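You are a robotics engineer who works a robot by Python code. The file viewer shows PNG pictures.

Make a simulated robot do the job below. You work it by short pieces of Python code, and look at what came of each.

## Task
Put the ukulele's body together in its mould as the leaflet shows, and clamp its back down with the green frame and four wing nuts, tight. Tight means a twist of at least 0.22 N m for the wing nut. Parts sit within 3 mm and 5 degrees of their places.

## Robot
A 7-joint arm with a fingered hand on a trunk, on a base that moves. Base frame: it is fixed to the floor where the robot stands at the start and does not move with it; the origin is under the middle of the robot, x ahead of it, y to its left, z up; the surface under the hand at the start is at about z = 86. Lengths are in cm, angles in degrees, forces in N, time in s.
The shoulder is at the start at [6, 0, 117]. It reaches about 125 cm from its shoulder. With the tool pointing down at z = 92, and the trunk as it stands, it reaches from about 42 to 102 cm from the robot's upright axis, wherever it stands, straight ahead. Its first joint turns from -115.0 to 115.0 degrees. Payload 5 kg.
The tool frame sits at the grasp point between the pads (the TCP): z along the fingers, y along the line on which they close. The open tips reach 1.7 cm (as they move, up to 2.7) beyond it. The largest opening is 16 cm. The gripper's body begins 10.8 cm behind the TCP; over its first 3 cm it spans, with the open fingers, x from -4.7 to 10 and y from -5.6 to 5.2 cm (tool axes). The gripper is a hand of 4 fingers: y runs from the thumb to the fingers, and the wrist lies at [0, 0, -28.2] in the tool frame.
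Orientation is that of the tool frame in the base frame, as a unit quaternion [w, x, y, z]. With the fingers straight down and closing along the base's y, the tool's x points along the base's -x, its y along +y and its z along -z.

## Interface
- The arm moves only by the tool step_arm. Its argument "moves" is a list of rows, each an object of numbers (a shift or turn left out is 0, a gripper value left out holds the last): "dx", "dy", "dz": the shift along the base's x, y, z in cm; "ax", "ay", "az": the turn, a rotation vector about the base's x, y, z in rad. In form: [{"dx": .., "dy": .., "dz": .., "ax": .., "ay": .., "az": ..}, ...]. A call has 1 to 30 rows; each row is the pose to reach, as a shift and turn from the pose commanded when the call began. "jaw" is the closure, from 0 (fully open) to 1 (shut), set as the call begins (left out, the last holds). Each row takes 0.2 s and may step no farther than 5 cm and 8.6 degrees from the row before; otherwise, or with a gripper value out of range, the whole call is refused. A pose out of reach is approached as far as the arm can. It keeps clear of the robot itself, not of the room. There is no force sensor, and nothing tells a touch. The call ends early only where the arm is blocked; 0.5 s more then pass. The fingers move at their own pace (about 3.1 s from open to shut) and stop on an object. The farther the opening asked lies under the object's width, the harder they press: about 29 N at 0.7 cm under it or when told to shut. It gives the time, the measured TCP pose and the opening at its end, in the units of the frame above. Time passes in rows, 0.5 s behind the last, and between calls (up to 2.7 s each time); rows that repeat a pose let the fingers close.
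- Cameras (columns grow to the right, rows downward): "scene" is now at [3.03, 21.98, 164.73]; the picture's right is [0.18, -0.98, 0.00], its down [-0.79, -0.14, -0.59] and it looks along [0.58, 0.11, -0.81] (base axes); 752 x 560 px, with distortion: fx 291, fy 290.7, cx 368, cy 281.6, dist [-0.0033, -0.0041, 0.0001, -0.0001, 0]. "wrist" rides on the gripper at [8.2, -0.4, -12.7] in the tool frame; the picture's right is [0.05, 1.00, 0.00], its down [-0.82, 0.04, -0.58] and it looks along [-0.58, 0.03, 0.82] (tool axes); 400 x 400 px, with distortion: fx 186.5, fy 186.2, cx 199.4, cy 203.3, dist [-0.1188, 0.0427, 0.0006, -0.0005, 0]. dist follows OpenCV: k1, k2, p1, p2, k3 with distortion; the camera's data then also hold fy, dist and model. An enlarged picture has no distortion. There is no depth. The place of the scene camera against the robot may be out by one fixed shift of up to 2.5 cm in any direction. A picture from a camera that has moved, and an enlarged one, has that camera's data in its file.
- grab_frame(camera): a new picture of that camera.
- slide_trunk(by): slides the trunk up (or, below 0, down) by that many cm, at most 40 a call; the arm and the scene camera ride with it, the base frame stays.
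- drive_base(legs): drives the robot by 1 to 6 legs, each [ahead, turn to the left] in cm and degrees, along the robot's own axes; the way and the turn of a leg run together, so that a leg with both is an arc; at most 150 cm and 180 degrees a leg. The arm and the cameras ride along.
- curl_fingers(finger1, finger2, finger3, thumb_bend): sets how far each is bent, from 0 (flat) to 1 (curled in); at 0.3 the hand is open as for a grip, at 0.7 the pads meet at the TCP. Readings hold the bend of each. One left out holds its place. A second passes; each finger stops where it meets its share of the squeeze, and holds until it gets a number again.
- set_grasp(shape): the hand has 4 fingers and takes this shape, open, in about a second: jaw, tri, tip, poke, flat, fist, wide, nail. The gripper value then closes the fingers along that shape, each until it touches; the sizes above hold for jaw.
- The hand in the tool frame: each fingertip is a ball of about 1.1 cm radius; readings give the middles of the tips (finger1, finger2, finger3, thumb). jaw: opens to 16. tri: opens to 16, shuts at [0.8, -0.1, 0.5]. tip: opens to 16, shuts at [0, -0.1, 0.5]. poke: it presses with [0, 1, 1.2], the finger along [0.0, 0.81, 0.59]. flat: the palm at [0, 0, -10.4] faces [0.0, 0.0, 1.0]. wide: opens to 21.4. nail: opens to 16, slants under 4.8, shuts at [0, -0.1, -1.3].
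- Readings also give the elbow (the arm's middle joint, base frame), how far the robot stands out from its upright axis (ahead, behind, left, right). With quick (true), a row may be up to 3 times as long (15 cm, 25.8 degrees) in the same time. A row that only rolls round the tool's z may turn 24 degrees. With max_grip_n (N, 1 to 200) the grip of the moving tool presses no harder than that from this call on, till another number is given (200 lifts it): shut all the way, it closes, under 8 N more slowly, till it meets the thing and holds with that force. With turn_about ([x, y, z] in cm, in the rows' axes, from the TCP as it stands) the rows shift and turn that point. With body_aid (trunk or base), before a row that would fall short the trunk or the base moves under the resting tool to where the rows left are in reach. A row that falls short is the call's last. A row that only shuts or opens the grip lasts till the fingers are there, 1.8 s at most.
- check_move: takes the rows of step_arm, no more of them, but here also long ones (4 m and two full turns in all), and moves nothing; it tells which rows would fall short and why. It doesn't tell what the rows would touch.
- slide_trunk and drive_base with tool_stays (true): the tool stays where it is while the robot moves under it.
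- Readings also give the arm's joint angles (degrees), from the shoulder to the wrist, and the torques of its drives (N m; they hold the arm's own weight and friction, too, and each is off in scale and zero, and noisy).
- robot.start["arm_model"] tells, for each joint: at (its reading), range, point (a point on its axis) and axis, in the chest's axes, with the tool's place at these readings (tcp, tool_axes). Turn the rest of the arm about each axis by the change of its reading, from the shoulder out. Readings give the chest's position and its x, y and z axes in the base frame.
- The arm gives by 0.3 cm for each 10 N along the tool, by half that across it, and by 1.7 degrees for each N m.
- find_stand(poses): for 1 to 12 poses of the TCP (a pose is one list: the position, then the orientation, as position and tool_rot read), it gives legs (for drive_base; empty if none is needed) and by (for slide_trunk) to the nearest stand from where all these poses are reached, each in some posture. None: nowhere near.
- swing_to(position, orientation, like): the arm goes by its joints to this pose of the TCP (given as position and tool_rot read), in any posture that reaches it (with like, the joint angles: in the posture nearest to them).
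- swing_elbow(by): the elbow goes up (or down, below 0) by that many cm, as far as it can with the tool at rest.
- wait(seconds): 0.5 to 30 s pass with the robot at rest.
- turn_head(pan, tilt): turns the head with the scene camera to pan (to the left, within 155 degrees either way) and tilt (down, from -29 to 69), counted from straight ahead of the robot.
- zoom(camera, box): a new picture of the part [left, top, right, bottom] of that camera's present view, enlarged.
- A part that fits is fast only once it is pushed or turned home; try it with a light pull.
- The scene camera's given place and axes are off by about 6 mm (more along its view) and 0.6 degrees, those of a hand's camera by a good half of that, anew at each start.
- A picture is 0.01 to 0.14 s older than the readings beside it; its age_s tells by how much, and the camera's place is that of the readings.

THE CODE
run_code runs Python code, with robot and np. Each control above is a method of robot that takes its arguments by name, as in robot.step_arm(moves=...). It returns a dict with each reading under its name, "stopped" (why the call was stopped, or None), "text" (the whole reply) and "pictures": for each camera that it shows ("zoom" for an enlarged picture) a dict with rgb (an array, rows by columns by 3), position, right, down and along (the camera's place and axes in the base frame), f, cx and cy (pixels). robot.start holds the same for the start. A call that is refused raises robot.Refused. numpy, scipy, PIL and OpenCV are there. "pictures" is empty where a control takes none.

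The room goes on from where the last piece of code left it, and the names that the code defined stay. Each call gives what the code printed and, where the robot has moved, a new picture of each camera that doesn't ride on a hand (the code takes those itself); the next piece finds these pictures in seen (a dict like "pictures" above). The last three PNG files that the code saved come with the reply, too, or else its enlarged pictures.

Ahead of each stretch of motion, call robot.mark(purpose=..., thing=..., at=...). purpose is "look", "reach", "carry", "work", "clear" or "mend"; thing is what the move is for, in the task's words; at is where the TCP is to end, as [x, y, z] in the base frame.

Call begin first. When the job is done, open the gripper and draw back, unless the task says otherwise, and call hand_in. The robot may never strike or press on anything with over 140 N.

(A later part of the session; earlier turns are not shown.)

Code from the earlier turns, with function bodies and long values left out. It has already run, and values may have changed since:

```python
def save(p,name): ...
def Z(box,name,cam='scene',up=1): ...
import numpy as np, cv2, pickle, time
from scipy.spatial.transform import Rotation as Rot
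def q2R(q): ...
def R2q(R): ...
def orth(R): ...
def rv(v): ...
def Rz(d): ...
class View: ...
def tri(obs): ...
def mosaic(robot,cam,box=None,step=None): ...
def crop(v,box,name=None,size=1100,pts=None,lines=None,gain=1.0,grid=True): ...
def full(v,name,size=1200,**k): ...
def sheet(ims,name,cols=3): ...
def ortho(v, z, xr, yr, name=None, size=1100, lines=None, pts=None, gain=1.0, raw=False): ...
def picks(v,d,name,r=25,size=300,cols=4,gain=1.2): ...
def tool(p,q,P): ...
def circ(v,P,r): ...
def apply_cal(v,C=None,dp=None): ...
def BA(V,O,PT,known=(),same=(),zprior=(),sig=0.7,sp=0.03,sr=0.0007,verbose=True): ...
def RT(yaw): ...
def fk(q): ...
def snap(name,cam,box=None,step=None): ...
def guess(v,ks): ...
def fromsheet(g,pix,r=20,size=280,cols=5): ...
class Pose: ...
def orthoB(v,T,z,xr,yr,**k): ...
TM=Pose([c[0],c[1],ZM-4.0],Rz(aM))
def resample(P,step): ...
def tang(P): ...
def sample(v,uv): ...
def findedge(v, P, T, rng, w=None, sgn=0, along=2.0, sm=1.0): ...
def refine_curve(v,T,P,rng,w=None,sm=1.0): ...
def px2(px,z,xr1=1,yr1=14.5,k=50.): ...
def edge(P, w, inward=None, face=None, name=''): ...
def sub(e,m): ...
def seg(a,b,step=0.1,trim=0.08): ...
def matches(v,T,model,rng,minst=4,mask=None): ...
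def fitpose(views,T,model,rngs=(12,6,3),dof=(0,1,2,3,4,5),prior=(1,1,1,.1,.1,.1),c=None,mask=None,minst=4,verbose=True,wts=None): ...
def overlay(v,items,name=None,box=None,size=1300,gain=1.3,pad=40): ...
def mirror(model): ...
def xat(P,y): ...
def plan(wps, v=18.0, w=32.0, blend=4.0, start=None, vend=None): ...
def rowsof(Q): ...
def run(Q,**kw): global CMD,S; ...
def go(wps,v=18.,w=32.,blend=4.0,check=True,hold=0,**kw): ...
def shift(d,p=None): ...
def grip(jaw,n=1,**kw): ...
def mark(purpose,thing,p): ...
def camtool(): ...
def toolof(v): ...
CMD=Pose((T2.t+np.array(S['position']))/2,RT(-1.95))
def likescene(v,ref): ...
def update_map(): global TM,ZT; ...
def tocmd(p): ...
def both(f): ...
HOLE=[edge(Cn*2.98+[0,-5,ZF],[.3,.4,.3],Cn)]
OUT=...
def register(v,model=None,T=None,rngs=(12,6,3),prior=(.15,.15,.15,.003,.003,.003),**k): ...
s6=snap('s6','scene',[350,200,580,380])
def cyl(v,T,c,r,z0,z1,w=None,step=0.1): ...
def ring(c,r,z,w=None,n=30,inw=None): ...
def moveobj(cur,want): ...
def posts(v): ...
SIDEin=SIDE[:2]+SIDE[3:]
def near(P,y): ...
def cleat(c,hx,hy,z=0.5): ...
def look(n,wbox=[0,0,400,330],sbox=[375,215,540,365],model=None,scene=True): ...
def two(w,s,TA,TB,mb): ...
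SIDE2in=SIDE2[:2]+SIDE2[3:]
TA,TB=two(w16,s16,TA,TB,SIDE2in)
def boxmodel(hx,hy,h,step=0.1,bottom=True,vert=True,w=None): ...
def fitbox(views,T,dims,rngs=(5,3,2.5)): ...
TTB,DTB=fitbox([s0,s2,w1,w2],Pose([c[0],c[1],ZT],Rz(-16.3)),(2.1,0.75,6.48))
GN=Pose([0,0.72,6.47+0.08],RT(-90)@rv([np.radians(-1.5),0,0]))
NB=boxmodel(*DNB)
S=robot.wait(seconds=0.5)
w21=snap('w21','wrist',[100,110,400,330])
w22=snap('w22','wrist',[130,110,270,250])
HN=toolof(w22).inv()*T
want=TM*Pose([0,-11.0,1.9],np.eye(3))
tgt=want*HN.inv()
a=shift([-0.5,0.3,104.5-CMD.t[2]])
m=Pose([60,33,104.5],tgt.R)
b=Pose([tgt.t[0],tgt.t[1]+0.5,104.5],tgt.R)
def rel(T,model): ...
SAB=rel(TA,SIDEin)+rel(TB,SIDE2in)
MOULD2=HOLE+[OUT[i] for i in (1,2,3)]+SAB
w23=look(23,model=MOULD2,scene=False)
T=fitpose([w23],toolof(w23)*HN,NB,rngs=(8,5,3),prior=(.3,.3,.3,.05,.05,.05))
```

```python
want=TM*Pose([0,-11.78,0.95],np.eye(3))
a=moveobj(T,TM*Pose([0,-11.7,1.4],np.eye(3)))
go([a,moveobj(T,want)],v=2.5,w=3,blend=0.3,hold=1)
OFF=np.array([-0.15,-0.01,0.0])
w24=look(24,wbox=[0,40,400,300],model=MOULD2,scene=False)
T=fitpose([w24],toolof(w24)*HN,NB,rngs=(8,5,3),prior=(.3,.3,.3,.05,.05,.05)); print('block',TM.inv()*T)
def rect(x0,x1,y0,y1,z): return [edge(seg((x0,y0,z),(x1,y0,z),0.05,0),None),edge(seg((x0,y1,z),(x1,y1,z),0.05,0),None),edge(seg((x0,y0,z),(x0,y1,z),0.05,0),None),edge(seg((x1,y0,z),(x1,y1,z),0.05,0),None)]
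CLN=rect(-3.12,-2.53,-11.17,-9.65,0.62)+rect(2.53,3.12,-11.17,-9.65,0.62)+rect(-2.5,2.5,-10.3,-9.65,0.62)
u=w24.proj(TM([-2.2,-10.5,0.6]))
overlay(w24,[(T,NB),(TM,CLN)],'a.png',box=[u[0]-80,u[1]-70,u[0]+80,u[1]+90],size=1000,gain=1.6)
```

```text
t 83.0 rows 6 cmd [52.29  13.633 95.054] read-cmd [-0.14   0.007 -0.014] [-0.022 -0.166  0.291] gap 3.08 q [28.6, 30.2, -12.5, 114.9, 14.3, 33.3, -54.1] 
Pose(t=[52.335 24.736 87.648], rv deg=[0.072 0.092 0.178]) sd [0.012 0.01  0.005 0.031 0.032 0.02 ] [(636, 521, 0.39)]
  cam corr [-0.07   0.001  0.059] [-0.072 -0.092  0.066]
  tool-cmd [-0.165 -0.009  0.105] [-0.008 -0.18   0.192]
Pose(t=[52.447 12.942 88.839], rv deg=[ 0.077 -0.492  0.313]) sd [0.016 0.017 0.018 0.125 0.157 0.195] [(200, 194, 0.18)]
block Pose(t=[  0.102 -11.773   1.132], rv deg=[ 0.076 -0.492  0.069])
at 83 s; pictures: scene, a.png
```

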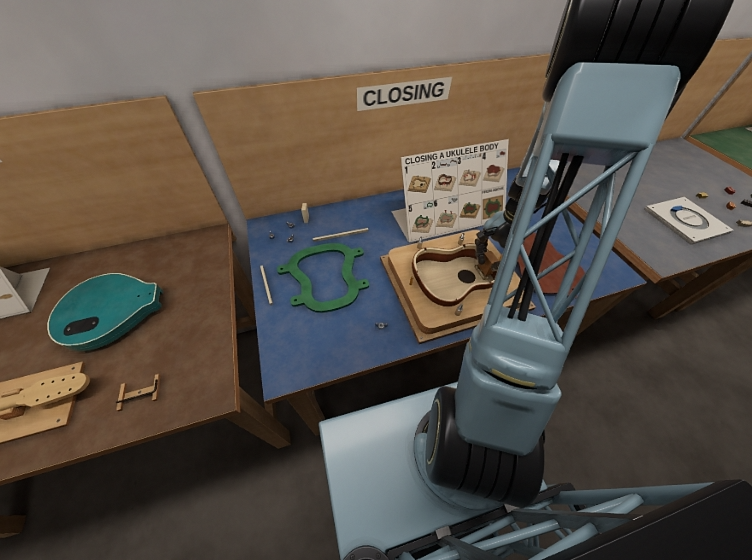

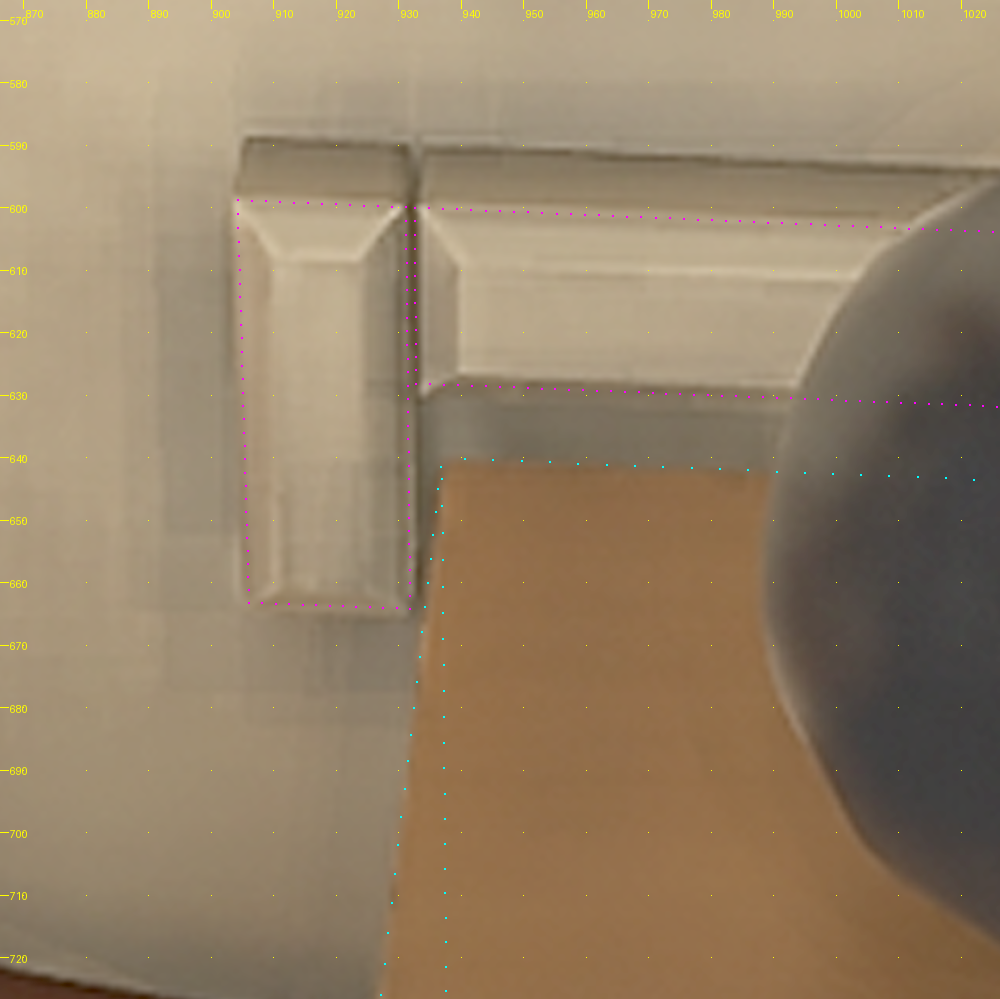

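```python
cur=Pose(T.t+[0,0,-0.05],T.R)
a=moveobj(cur,TM*Pose([0,-11.83,0.8],T.R.T@T.R@rv([0,np.radians(-0.2),0])))
b=moveobj(cur,TM*Pose([0,-11.83,0.1],rv([0,np.radians(-0.2),0])))
go([a,b],v=1.5,w=3,blend=0.1,hold=1)
w25=look(25,wbox=[0,40,400,300],model=MOULD2,scene=False)
T=fitpose([w25],toolof(w25)*HN,NB,rngs=(8,5,3),prior=(.3,.3,.3,.05,.05,.05)); print('block',TM.inv()*T, 'tool in block',T.inv()*toolof(w25))
u=w25.proj(TM([0,-11.5,4]))
overlay(w25,[(T,NB),(TM,CLN)],'a.png',box=[u[0]-400,u[1]-200,u[0]+400,u[1]+300],size=1400,gain=1.6)
```

```text
t 84.5 rows 7 cmd [52.221 13.584 94.072] read-cmd [-0.061  0.016 -0.072] [ 0.23   0.024 -0.287] gap 3.08 q [28.5, 31.3, -12.6, 114.6, 14.3, 33.0, -53.6] 
Pose(t=[52.239 24.697 87.609], rv deg=[-0.044  0.019  0.378]) sd [0.011 0.009 0.004 0.03  0.031 0.021] [(617, 463, 0.41)]
  cam corr [0.044 0.006 0.095] [ 0.044 -0.019 -0.134]
  tool-cmd [-0.07  -0.025  0.11 ] [ 0.191  0.063 -0.234]
Pose(t=[52.381 12.838 87.833], rv deg=[-0.066  0.277 -0.134]) sd [0.018 0.017 0.018 0.13  0.179 0.203] [(202, 196, 0.24)]
block Pose(t=[  0.036 -11.876   0.126], rv deg=[-0.065  0.278 -0.378]) tool in block Pose(t=[-0.262  0.713  6.35 ], rv deg=[124.642 126.112   2.602])
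at 85 s; pictures: scene, a.png
```

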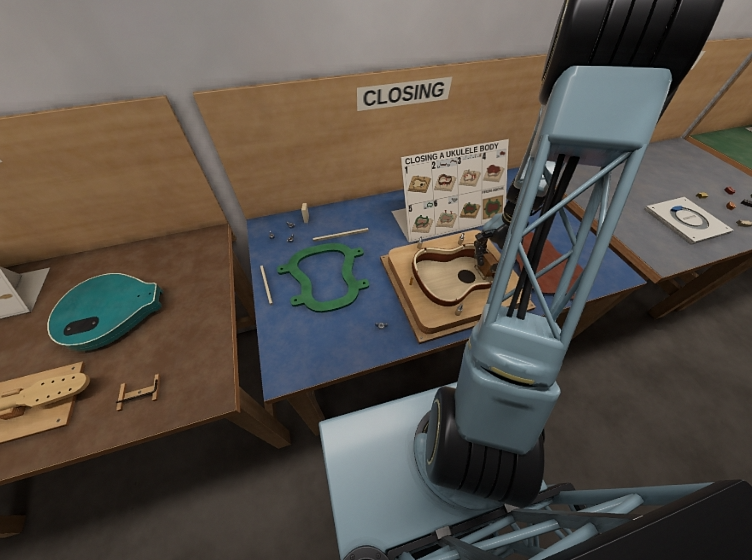

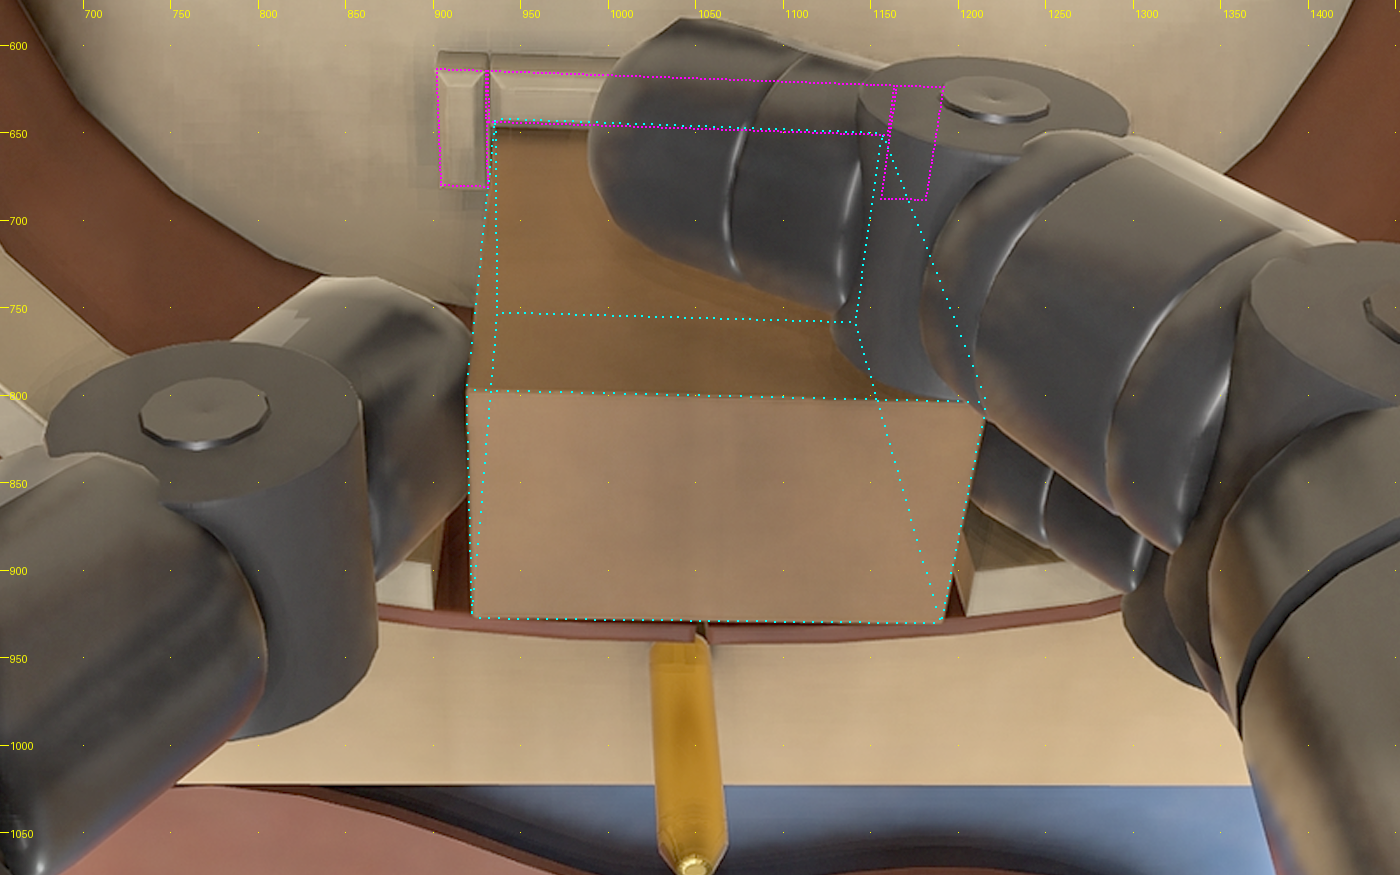

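```python
go([shift([0,0.02,-0.1])],v=2)
mark('clear','neck block',shift([0,0,7]))
grip(1-5.7/16,n=3)
go([shift([0,0,5.5])],v=10)
w26=look(26,model=MOULD2,scene=False)
TNBf=fitpose([w26],TM*Pose([0,-11.83,0.02],np.eye(3)),[e for e in NB if e['name']!='bot'],rngs=(6,4,3),prior=(.3,.3,.3,.05,.05,.05)); print('block',TM.inv()*TNBf)
TA=fitpose([w26],TA,SIDEin,rngs=(6,3),dof=(0,1,5)); TB=fitpose([w26],TB,SIDE2in,rngs=(6,3),dof=(0,1,5)); print(TM.inv()*TA,TM.inv()*TB)
overlay(w26,[(TNBf,NB),(TM,CLN+posts(w26)),(TA,SIDEin),(TB,SIDE2in)],'a.png',size=1400,gain=1.3)
```

```text
t 85.1 rows 1 cmd [52.221 13.604 93.972] read-cmd [-0.181  0.076  0.068] [ 0.311 -0.057 -0.285] gap 3.08 q [28.6, 31.3, -12.5, 114.7, 14.4, 32.8, -53.6] 
t 87.2 rows 3 cmd [52.221 13.604 93.972] read-cmd [0.189 0.306 0.148] [ 0.231  0.021 -0.368] gap 6.63 q [28.2, 31.3, -12.6, 114.7, 14.4, 32.9, -53.2] 
tips [[2.97, 3.96, 0.56], [-0.04, 4.57, 0.62], [-2.94, 12.44, -1.49], [0.04, -4.59, 0.32]] bend [0.56, 0.53, 0.01, 0.53]
t 88.8 rows 5 cmd [52.221 13.604 99.472] read-cmd [-0.141  0.046 -0.032] [-0.102  0.024  0.029] gap 5.95 q [27.1, 26.5, -14.1, 113.9, 11.9, 38.0, -51.5] 
Pose(t=[52.321 24.704 87.746], rv deg=[0.199 0.116 0.209]) sd [0.02  0.017 0.009 0.046 0.046 0.022] [(587, 427, 0.54)]
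  cam corr [-0.074  0.094 -0.034] [-0.198 -0.116  0.034]
  tool-cmd [-0.199  0.013 -0.005] [-0.243 -0.053 -0.009]
Pose(t=[52.358 12.934 87.685], rv deg=[-0.145  0.027 -0.086]) sd [0.02  0.035 0.027 0.279 0.192 0.195] [(218, 211, 0.11)]
block Pose(t=[  0.014 -11.78   -0.022], rv deg=[-0.145  0.028 -0.329])
Pose(t=[52.361 24.724 87.727], rv deg=[0.    0.    0.771]) sd [0.012 0.014 0.    0.    0.    0.094] [(74, 56, 0.42)]
Pose(t=[52.357 24.71  87.707], rv deg=[-0.053 -0.116  0.419]) sd [0.004 0.008 0.    0.    0.    0.039] [(262, 210, 0.21)]
Pose(t=[0.066 0.01  0.02 ], rv deg=[0.    0.    0.527]) Pose(t=[ 0.062 -0.004 -0.   ], rv deg=[-0.053 -0.116  0.175])
at 89 s; pictures: scene, a.png
```

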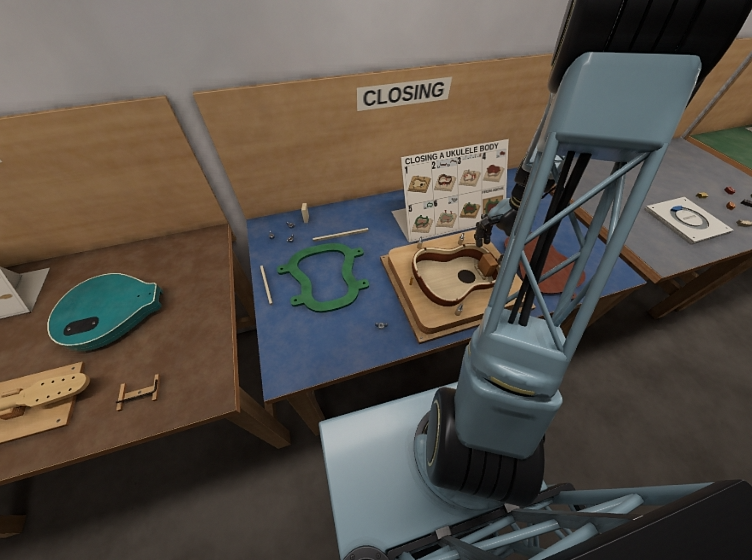

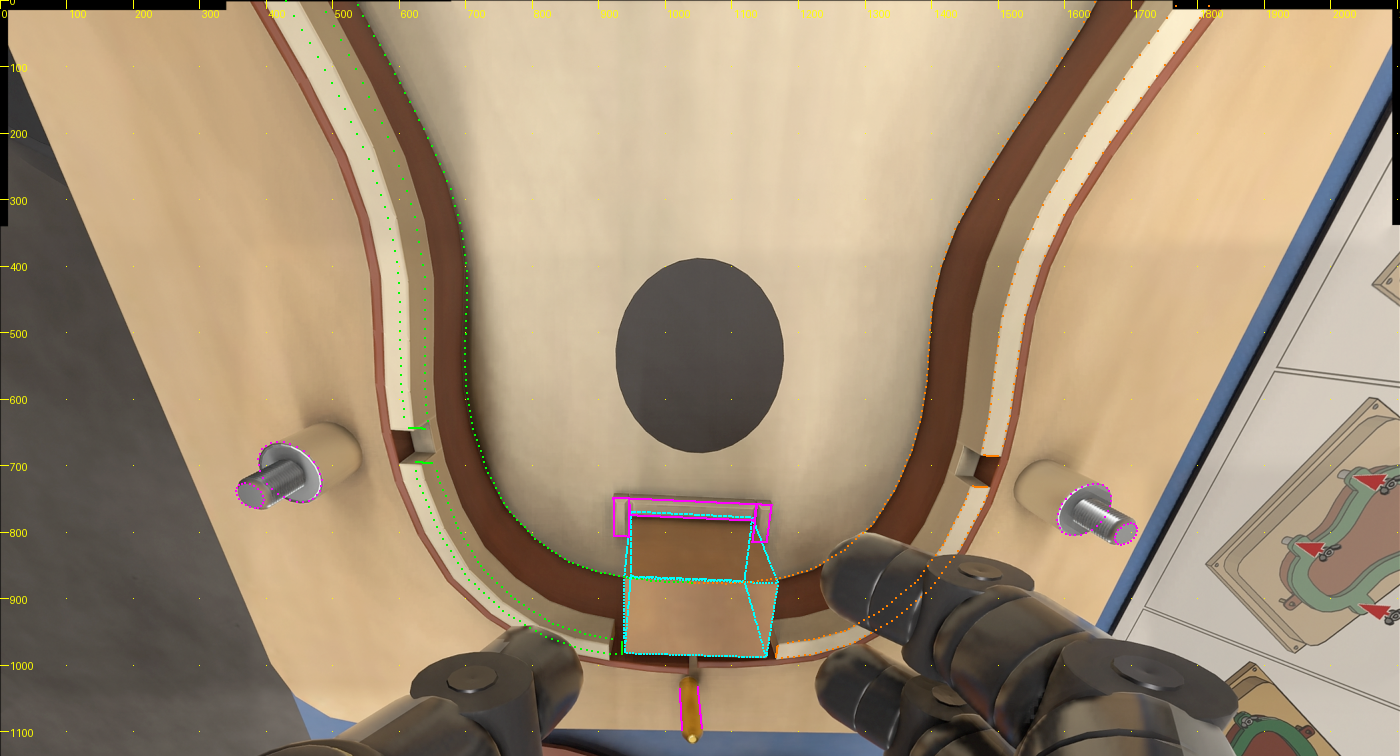

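```python
register(w26,HOLE+[OUT[i] for i in (1,2,3)]+CLN[:1]+posts(w26),rngs=(6,4,3),prior=(.1,.1,.1,.002,.002,.002))
s26=snap('s26','scene',[375,215,540,365]); likescene(s26,s6); register(s26,HOLE+OUT+posts(s26),rngs=(6,4,3),prior=(.1,.1,.1,.001,.001,.001))
for T0,m in ((TM*Pose([-0.07,0,0.02],np.eye(3)),SIDEin),(TM*Pose([0.06,0,0.02],np.eye(3)),SIDE2in)):
    for vs in ([w26],[w26,s26]):
        T=fitpose(vs,T0,m,rngs=(20,10,5,3)); print(TM.inv()*T)
    if m is SIDEin: TA=T
    else: TB=T
overlay(w26,[(TM,CLN+posts(w26)),(TA,SIDEin),(TB,SIDE2in)],'a.png',size=1400,gain=1.3);overlay(s26,[(TM,posts(s26)),(TA,SIDEin),(TB,SIDE2in)],'b.png',size=1400,gain=1.3)
```

```text
Pose(t=[52.268 24.718 87.687], rv deg=[ 0.009 -0.025  0.335]) sd [0.027 0.016 0.011 0.042 0.057 0.033] [(312, 294, 0.25)]
  cam corr [0.034 0.002 0.021] [-0.009  0.025 -0.091]
  tool-cmd [-0.184  0.01   0.017] [-0.252 -0.028 -0.1  ]
Pose(t=[52.242 24.791 87.752], rv deg=[0.015 0.028 0.261]) sd [0.037 0.04  0.052 0.029 0.029 0.02 ] [(665, 592, 0.19)]
  cam corr [ 0.028 -0.043 -0.08 ] [-0.015 -0.028 -0.017]
Pose(t=[52.349 24.763 88.346], rv deg=[ 1.53  -2.679  0.145]) sd [0.008 0.015 0.033 0.133 0.123 0.074] [(242, 233, 0.4)]
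Pose(t=[0.055 0.049 0.639], rv deg=[ 1.524 -2.682 -0.099])
Pose(t=[52.355 24.776 88.399], rv deg=[ 1.67  -2.701  0.179]) sd [0.006 0.008 0.013 0.037 0.065 0.035] [(241, 225, 0.36), (315, 295, 0.23)]
Pose(t=[0.061 0.062 0.692], rv deg=[ 1.664 -2.705 -0.065])
Pose(t=[52.393 24.696 87.694], rv deg=[-0.258 -0.192  0.29 ]) sd [0.011 0.014 0.03  0.117 0.075 0.069] [(263, 257, 0.21)]
Pose(t=[ 0.098 -0.018 -0.013], rv deg=[-0.258 -0.191  0.046])
Pose(t=[52.387 24.694 87.711], rv deg=[-0.003 -0.238  0.375]) sd [0.007 0.007 0.012 0.046 0.05  0.038] [(262, 247, 0.31), (492, 491, 0.18)]
Pose(t=[ 0.092 -0.02   0.004], rv deg=[-0.003 -0.238  0.131])
at 89 s; pictures: a.png, b.png
```

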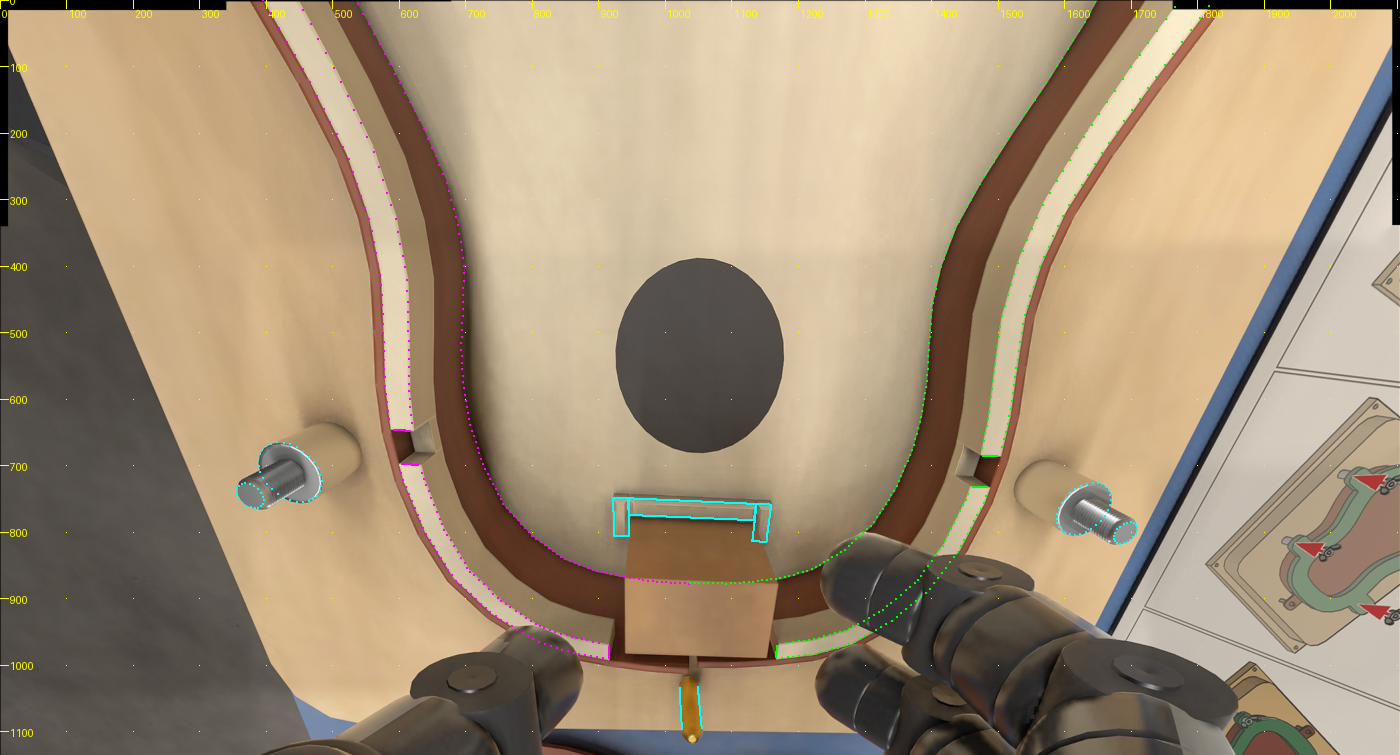

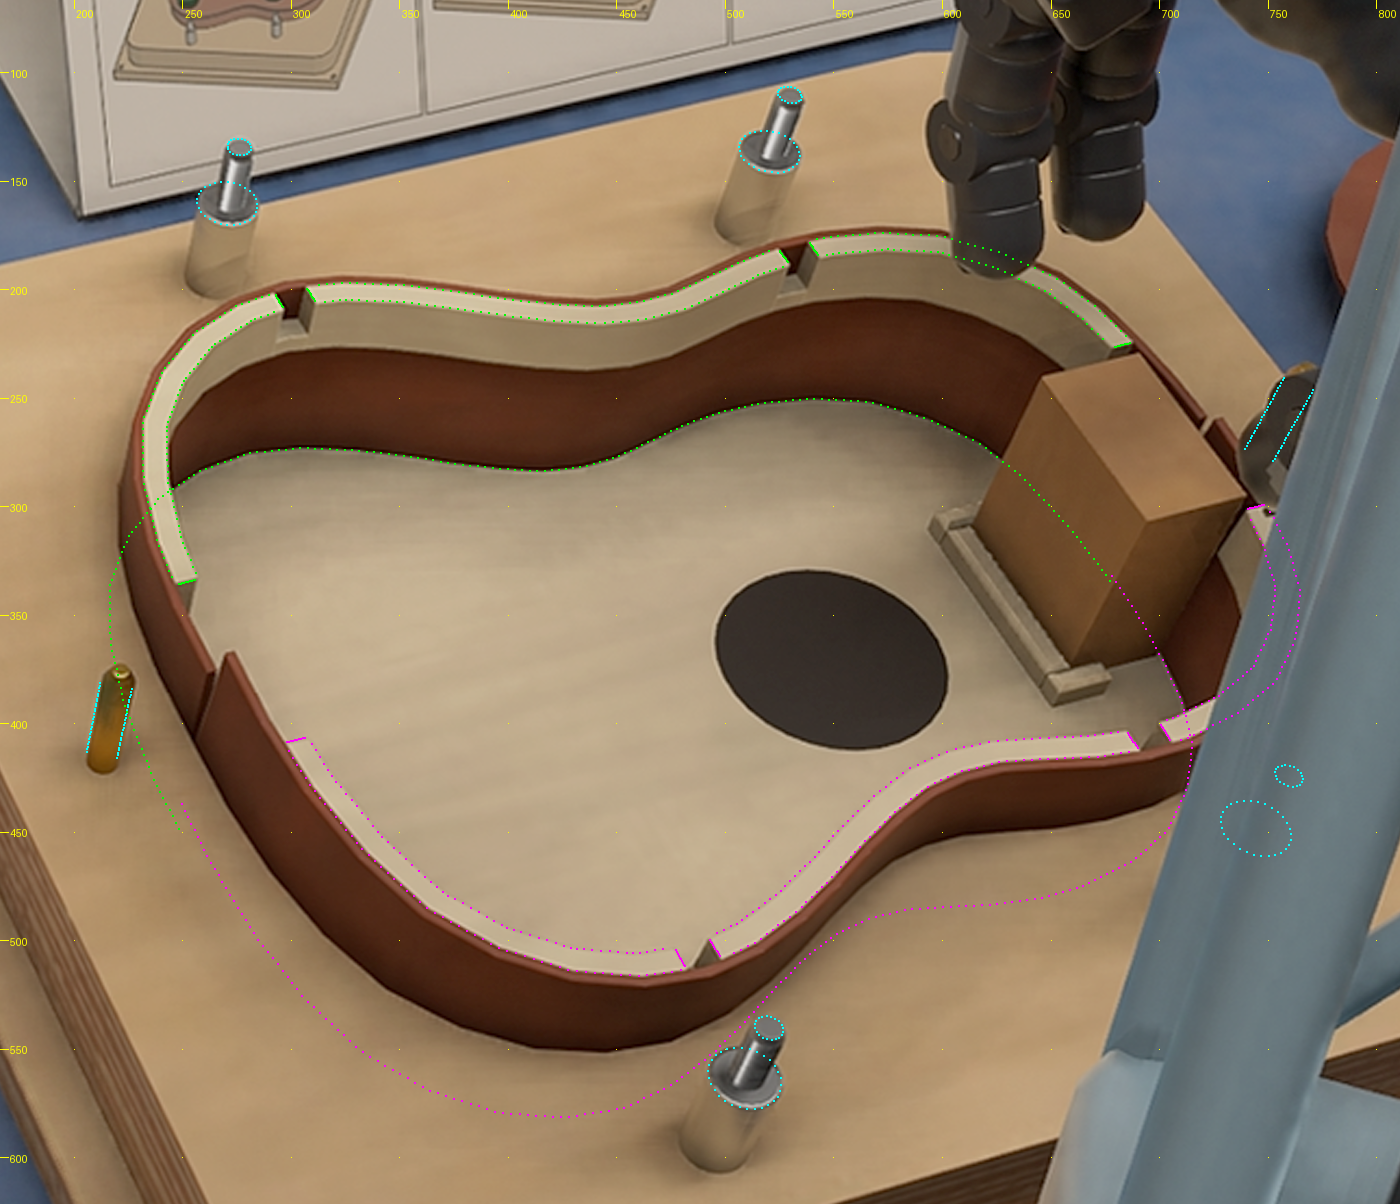

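```python
OFF=np.array([-0.13,0.0,0.0])
Rp=TM.R@RT(-90)@rv([np.radians(-1.5),0,0])
p=Pose(TM([0.2,12.8,8.45]),Rp); mark('mend','near side of the body',p)
a=shift([0,0,2.6],p); a.blend=1.2
go([tocmd(a),tocmd(shift([0,0,1.0],p))],v=16)
go([tocmd(p)],v=1.5,hold=1); print(S['fingertips'])
s27=snap('s27','scene',[375,215,540,365]); likescene(s27,s26); register(s27,HOLE+OUT+posts(s27),rngs=(6,4,3),prior=(.1,.1,.1,.001,.001,.001))
w27=look(27,model=HOLE+OUT[1:4]+CLN[:1],scene=False)
T=fitpose([w27,s27],TM*Pose([0,0,0.25],rv(np.radians([0.6,-1,0]))),SIDEin,rngs=(24,12,6,3)); print(TM.inv()*T)
overlay(w27,[(TM,CLN+posts(w27)),(T,SIDEin),(TB,SIDE2in)],'a.png',size=1200,gain=1.3)
```

```text
t 91.5 rows 11 cmd [52.57  37.515 97.157] read-cmd [-0.15  -0.135 -0.097] [-0.243  0.122 -0.247] gap 5.66 q [5.5, 19.8, -12.0, 129.7, 8.6, 29.7, -26.2] 
t 93.2 rows 8 cmd [52.57  37.515 96.157] read-cmd [-0.23  -0.045  0.143] [-0.243  0.122 -0.247] gap 5.68 q [5.8, 20.7, -11.6, 130.0, 9.1, 28.6, -26.6] 
[[2.97, 3.96, 0.56], [-0.02, 3.91, 0.74], [-2.94, 12.44, -1.49], [-0.01, -4.13, 0.46]]
Pose(t=[52.291 24.705 87.701], rv deg=[ 0.01  -0.004  0.237]) sd [0.048 0.045 0.059 0.035 0.034 0.022] [(441, 377, 0.31)]
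  cam corr [0.003 0.016 0.001] [-0.01   0.004  0.007]
Pose(t=[52.297 24.809 87.629], rv deg=[ 0.087 -0.029  0.336]) sd [0.016 0.009 0.02  0.035 0.042 0.02 ] [(331, 286, 0.19)]
  cam corr [ 0.042 -0.062  0.046] [-0.087  0.029 -0.092]
  tool-cmd [-0.171 -0.138  0.1  ] [-0.184  0.115 -0.195]
Pose(t=[52.337 24.723 87.712], rv deg=[0.008 0.052 0.08 ]) sd [0.012 0.013 0.018 0.04  0.101 0.044] [(313, 297, 0.21), (147, 120, 0.38)]
Pose(t=[0.042 0.009 0.005], rv deg=[ 0.008  0.052 -0.164])
at 93 s; pictures: scene, a.png
```

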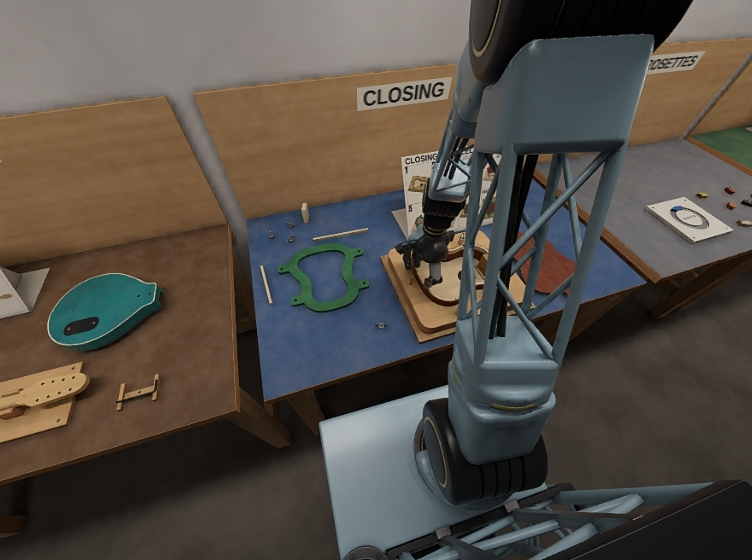

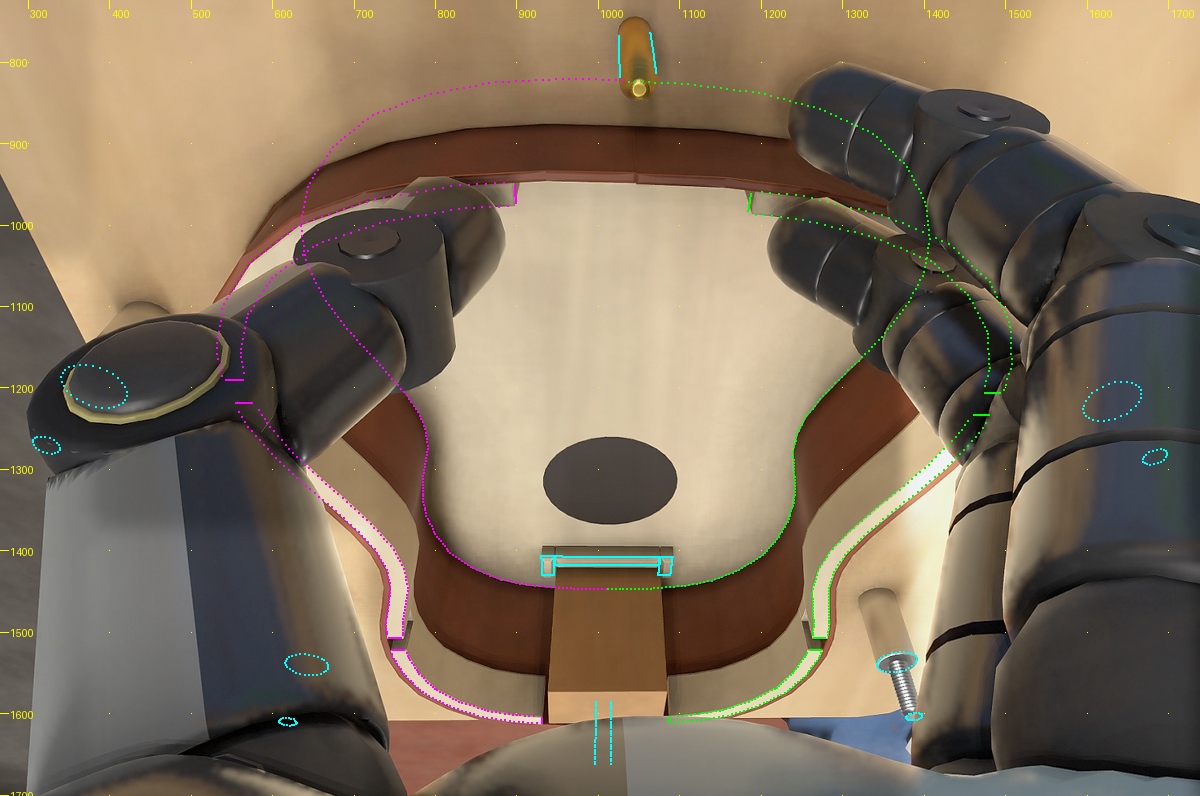

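```python
go([shift([-0.25,0,0.02])],v=0.8)
GT=Pose([0,0,6.47+0.3],RT(0)@rv([np.radians(-5),0,0]))
G=TTB*GT; pre=shift([0,0,6.5],G)
mark('reach','tail block',G)
up=shift([0,0,5.0]); up.blend=2.5
mid_=Pose([80,57,103],Rot.from_matrix([up.R,G.R]).mean([1,2]).as_matrix()); mid_.blend=10
go([up,mid_,tocmd(pre)],v=22,w=40)
S=robot.set_grasp(shape='tip'); print(S['fingertips'])
go([shift([0,0,-3.8])],v=2,jaw=1-3.0/16,hold=1); print(S['fingertips'])
TBm=boxmodel(*DTB)
w28=snap('w28','wrist',[0,0,400,330]); 
T=fitpose([w28],TTB,TBm,rngs=(10,5,3),prior=(.3,.3,.3,.01,.01,.02)); print('tool in block',T.inv()*toolof(w28),GT)
overlay(w28,[(T,TBm)],'a.png',box=[0,0,2100,1700],gain=1.5)
```

```text
t 93.8 rows 2 cmd [52.32  37.515 96.177] read-cmd [-0.27  -0.085  0.013] [-0.243  0.122 -0.247] gap 5.67 q [5.9, 20.6, -11.6, 130.2, 9.1, 28.5, -26.7] 
t 97.7 rows 17 cmd [99.032 66.327 99.171] read-cmd [-0.132 -0.107  0.059] [-0.116  0.14   0.315] gap 5.67 q [-6.6, 65.3, 8.1, 38.7, -3.0, 74.2, -65.4] 
[[3.02, 12.18, -1.19], [0.11, 8.95, 0.68], [-2.95, 12.38, -1.4], [-0.02, -8.94, 0.6]]
t 101.9 rows 14 cmd [99.032 66.327 95.371] read-cmd [-0.112 -0.097 -0.041] [-0.375 -0.049  0.19 ] gap 2.92 q [-6.6, 67.0, 8.0, 40.0, -3.2, 71.3, -65.3] 
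[[2.98, 12.47, -1.4], [-0.01, 2.48, 0.6], [-2.96, 11.88, -0.94], [0.05, -2.74, 0.35]]
Pose(t=[98.9   66.354 86.011], rv deg=[ -0.237  -0.067 -16.232]) sd [0.019 0.012 0.038 0.119 0.135 0.142] [(204, 195, 0.12)]
tool in block Pose(t=[ 0.082 -0.119  9.385], rv deg=[   0.156 -179.713   -7.561]) Pose(t=[0.   0.   6.77], rv deg=[  0.    179.829   7.851])
at 102 s; pictures: scene, a.png
```

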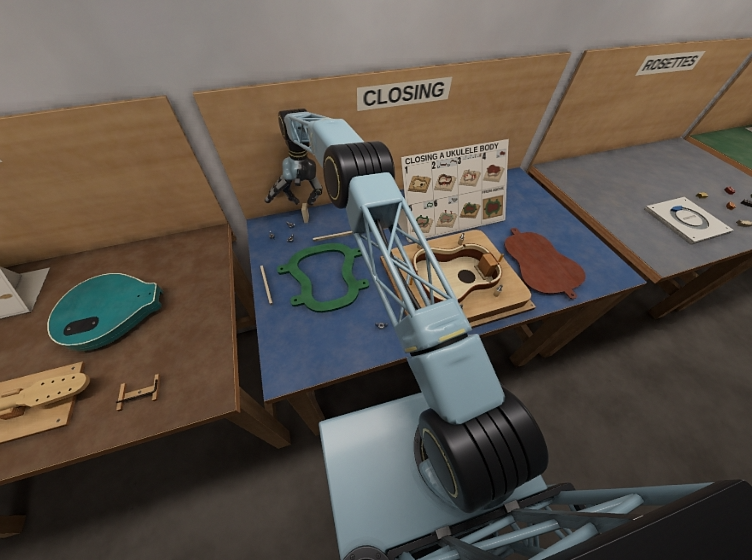

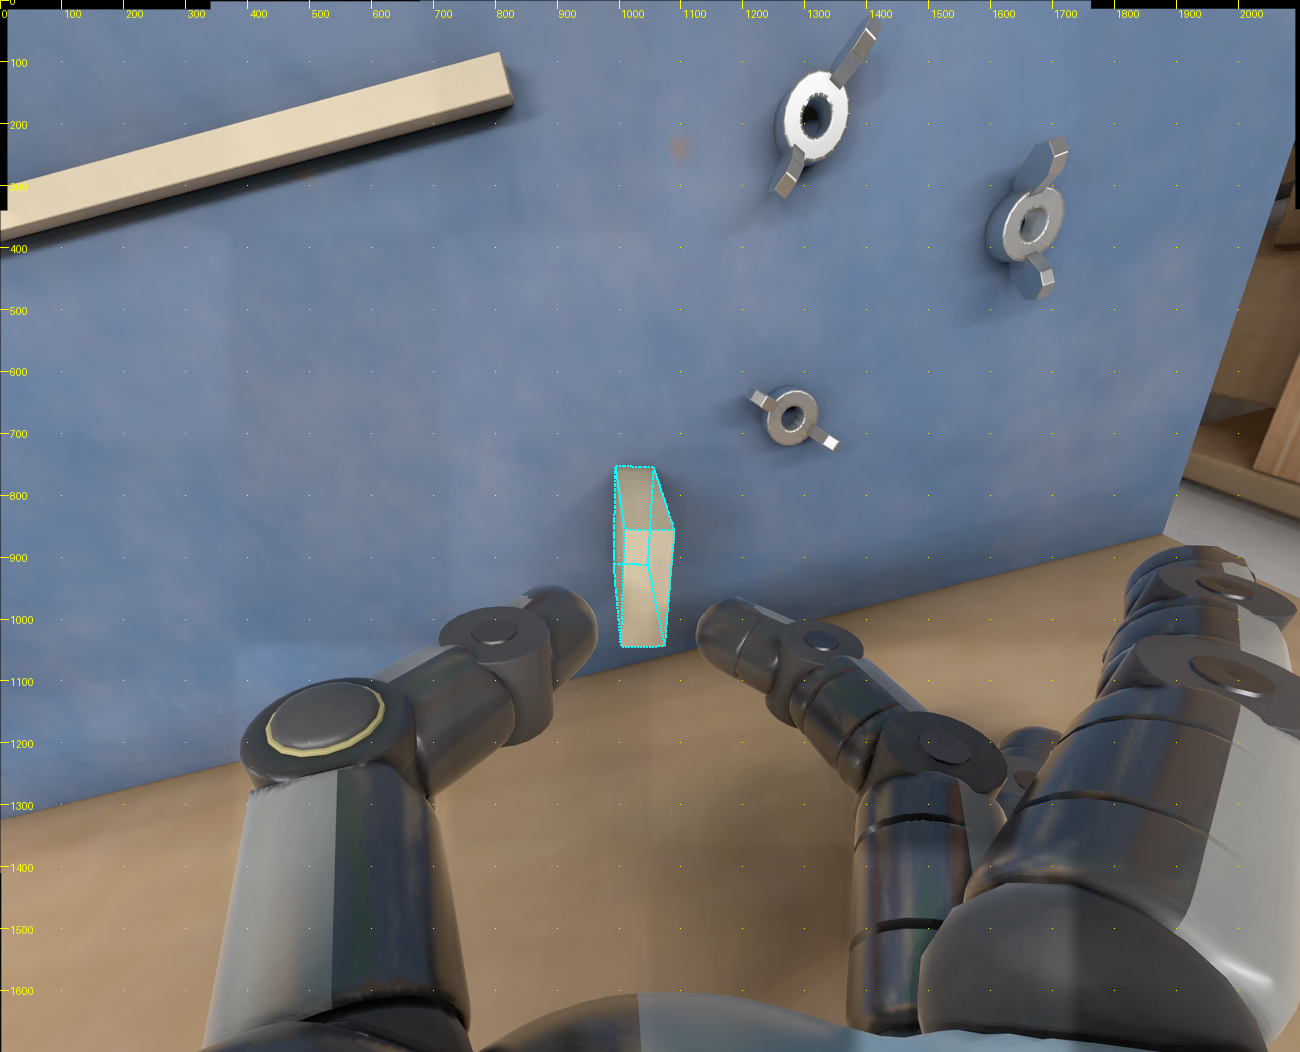

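```python
def RTX(yaw,pitch=0,roll=0): return RT(yaw)@rv([0,np.radians(pitch),0])@rv([np.radians(roll),0,0])
print(RTX(0,-14,0)[:,2])
GT=Pose([-0.12,0.06,6.47+0.18],RTX(1.2,-14,-5))
cur=Pose([T.t[0],T.t[1],T.t[2]-0.04],TTB.R)
want=cur*GT; t28=toolof(w28)
G=Pose(CMD.t+(want.t-t28.t),want.R); print(G.t,CMD.t)
a=shift([0,0,1.8],G); a.blend=0.8
go([a,G],v=5,w=22,hold=1); print(S['fingertips'])
w29=snap('w29','wrist',[130,110,270,250])
T=fitpose([w29],T,TBm,rngs=(10,5,3),prior=(.3,.3,.3,.01,.01,.02)); print('tool in block',T.inv()*toolof(w29),GT)
ft=toolof(w29)(np.array(S['fingertips'])); print(T.inv()(ft))
full(w29,'a.png',gain=1.8,size=900,lines=[circ(w29,ft[1],1.1),circ(w29,ft[3],1.2)])
```

```text
[ 0.242  0.    -0.97 ]
[98.893 66.515 92.595] [99.032 66.327 95.371]
t 104.0 rows 9 cmd [98.893 66.515 92.595] read-cmd [-0.023 -0.055  0.065] [-0.028  0.405 -0.211] gap 2.96 q [-9.3, 58.5, 3.4, 61.8, -5.7, 45.3, -63.1] 
[[2.95, 12.38, -1.51], [-0.01, 2.48, 0.6], [-2.99, 12.24, -1.17], [-0.01, -2.8, 0.44]]
Pose(t=[99.    66.312 86.001], rv deg=[ -0.19   -0.398 -16.41 ]) sd [0.018 0.006 0.023 0.06  0.124 0.089] [(275, 267, 0.1)]
tool in block Pose(t=[-0.125  0.033  6.691], rv deg=[ -2.497 166.537   7.142]) Pose(t=[-0.12  0.06  6.65], rv deg=[ -2.627 165.878   7.456])
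[[-3.827 12.172  8.477]
 [-0.076  2.556  6.312]
 [ 2.034 12.179  9.507]
 [ 0.096 -2.717  6.04 ]]
at 104 s; pictures: scene, a.png
```

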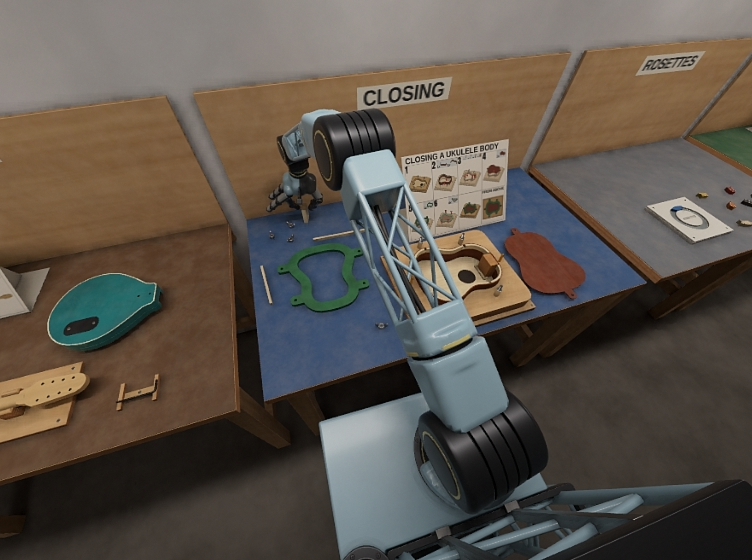

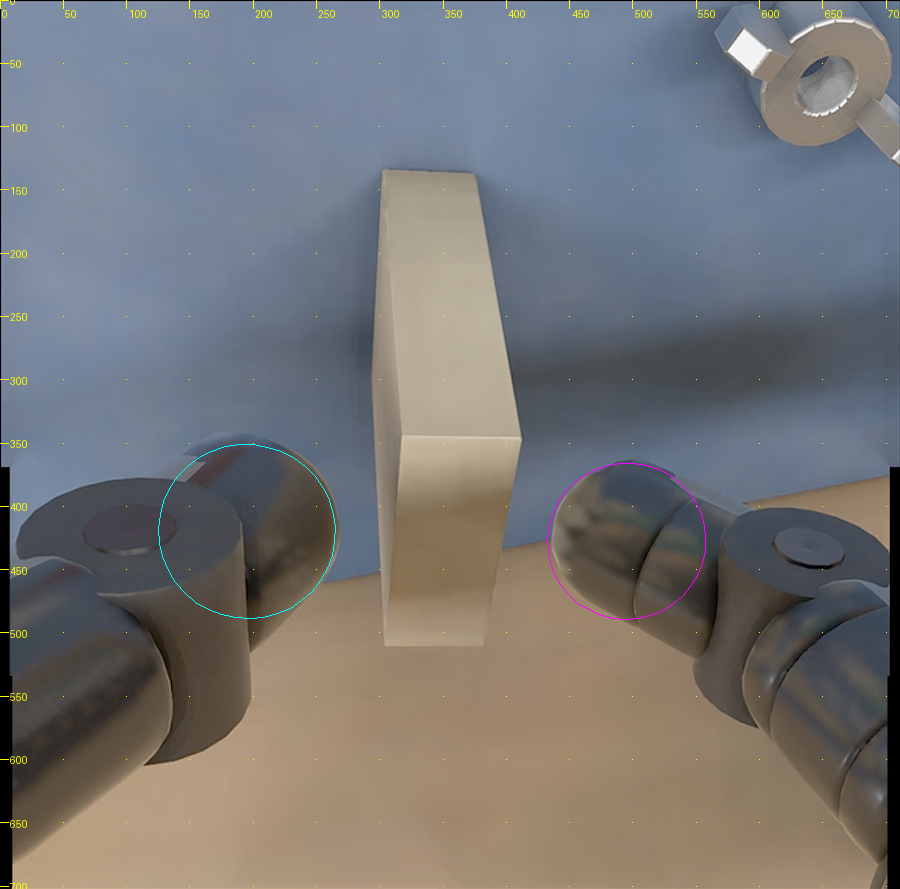

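```python
grip(1.0,n=8,max_grip_n=10)
mark('carry','tail block',TM([0,12.2,7.7]))
go([shift([-0.6,0,2.0])],v=5,hold=1); print(S['fingertips'])
w30=snap('w30','wrist',[130,110,270,250])
T=fitpose([w30],toolof(w30)*GT.inv(),TBm,rngs=(14,7,3),prior=(.3,.3,.3,.05,.05,.05)); HT=toolof(w30).inv()*T; print('tool in block',HT.inv(),GT)
print(HT.inv()(np.array(S['fingertips'])))
overlay(w30,[(T,TBm)],'a.png',box=[0,0,w30.img.shape[1],w30.img.shape[0]],gain=1.5,size=900)
```

```text
t 106.7 rows 8 cmd [98.893 66.515 92.595] read-cmd [-0.033 -0.055  0.065] [-0.028  0.405 -0.211] gap 1.06 q [-9.3, 58.5, 3.4, 61.8, -5.7, 45.3, -63.1] 
tips [[2.98, 9.51, 0.4], [0.02, 1.6, 0.64], [-2.98, 9.49, 0.41], [0.03, -1.69, 0.46]] bend [0.27, 0.68, 0.27, 0.67]
t 107.8 rows 5 cmd [98.293 66.515 94.595] read-cmd [-0.143 -0.065 -0.145] [-0.028  0.405 -0.211] gap 1.06 q [-9.3, 56.4, 3.5, 63.5, -5.8, 45.7, -62.9] 
[[2.98, 9.51, 0.4], [0.02, 1.6, 0.64], [-3.03, 9.46, 0.38], [0.03, -1.69, 0.46]]
Pose(t=[98.231 66.438 87.875], rv deg=[ -0.08   -0.296 -15.858]) sd [0.018 0.006 0.023 0.064 0.124 0.11 ] [(236, 228, 0.08)]
tool in block Pose(t=[-0.116 -0.028  6.623], rv deg=[ -1.787 166.504   7.1  ]) Pose(t=[-0.12  0.06  6.65], rv deg=[ -2.627 165.878   7.456])
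[[-3.218  9.446  6.32 ]
 [-0.038  1.621  6.128]
 [ 2.626  9.463  7.726]
 [ 0.012 -1.673  6.032]]
at 108 s; pictures: scene, a.png
```

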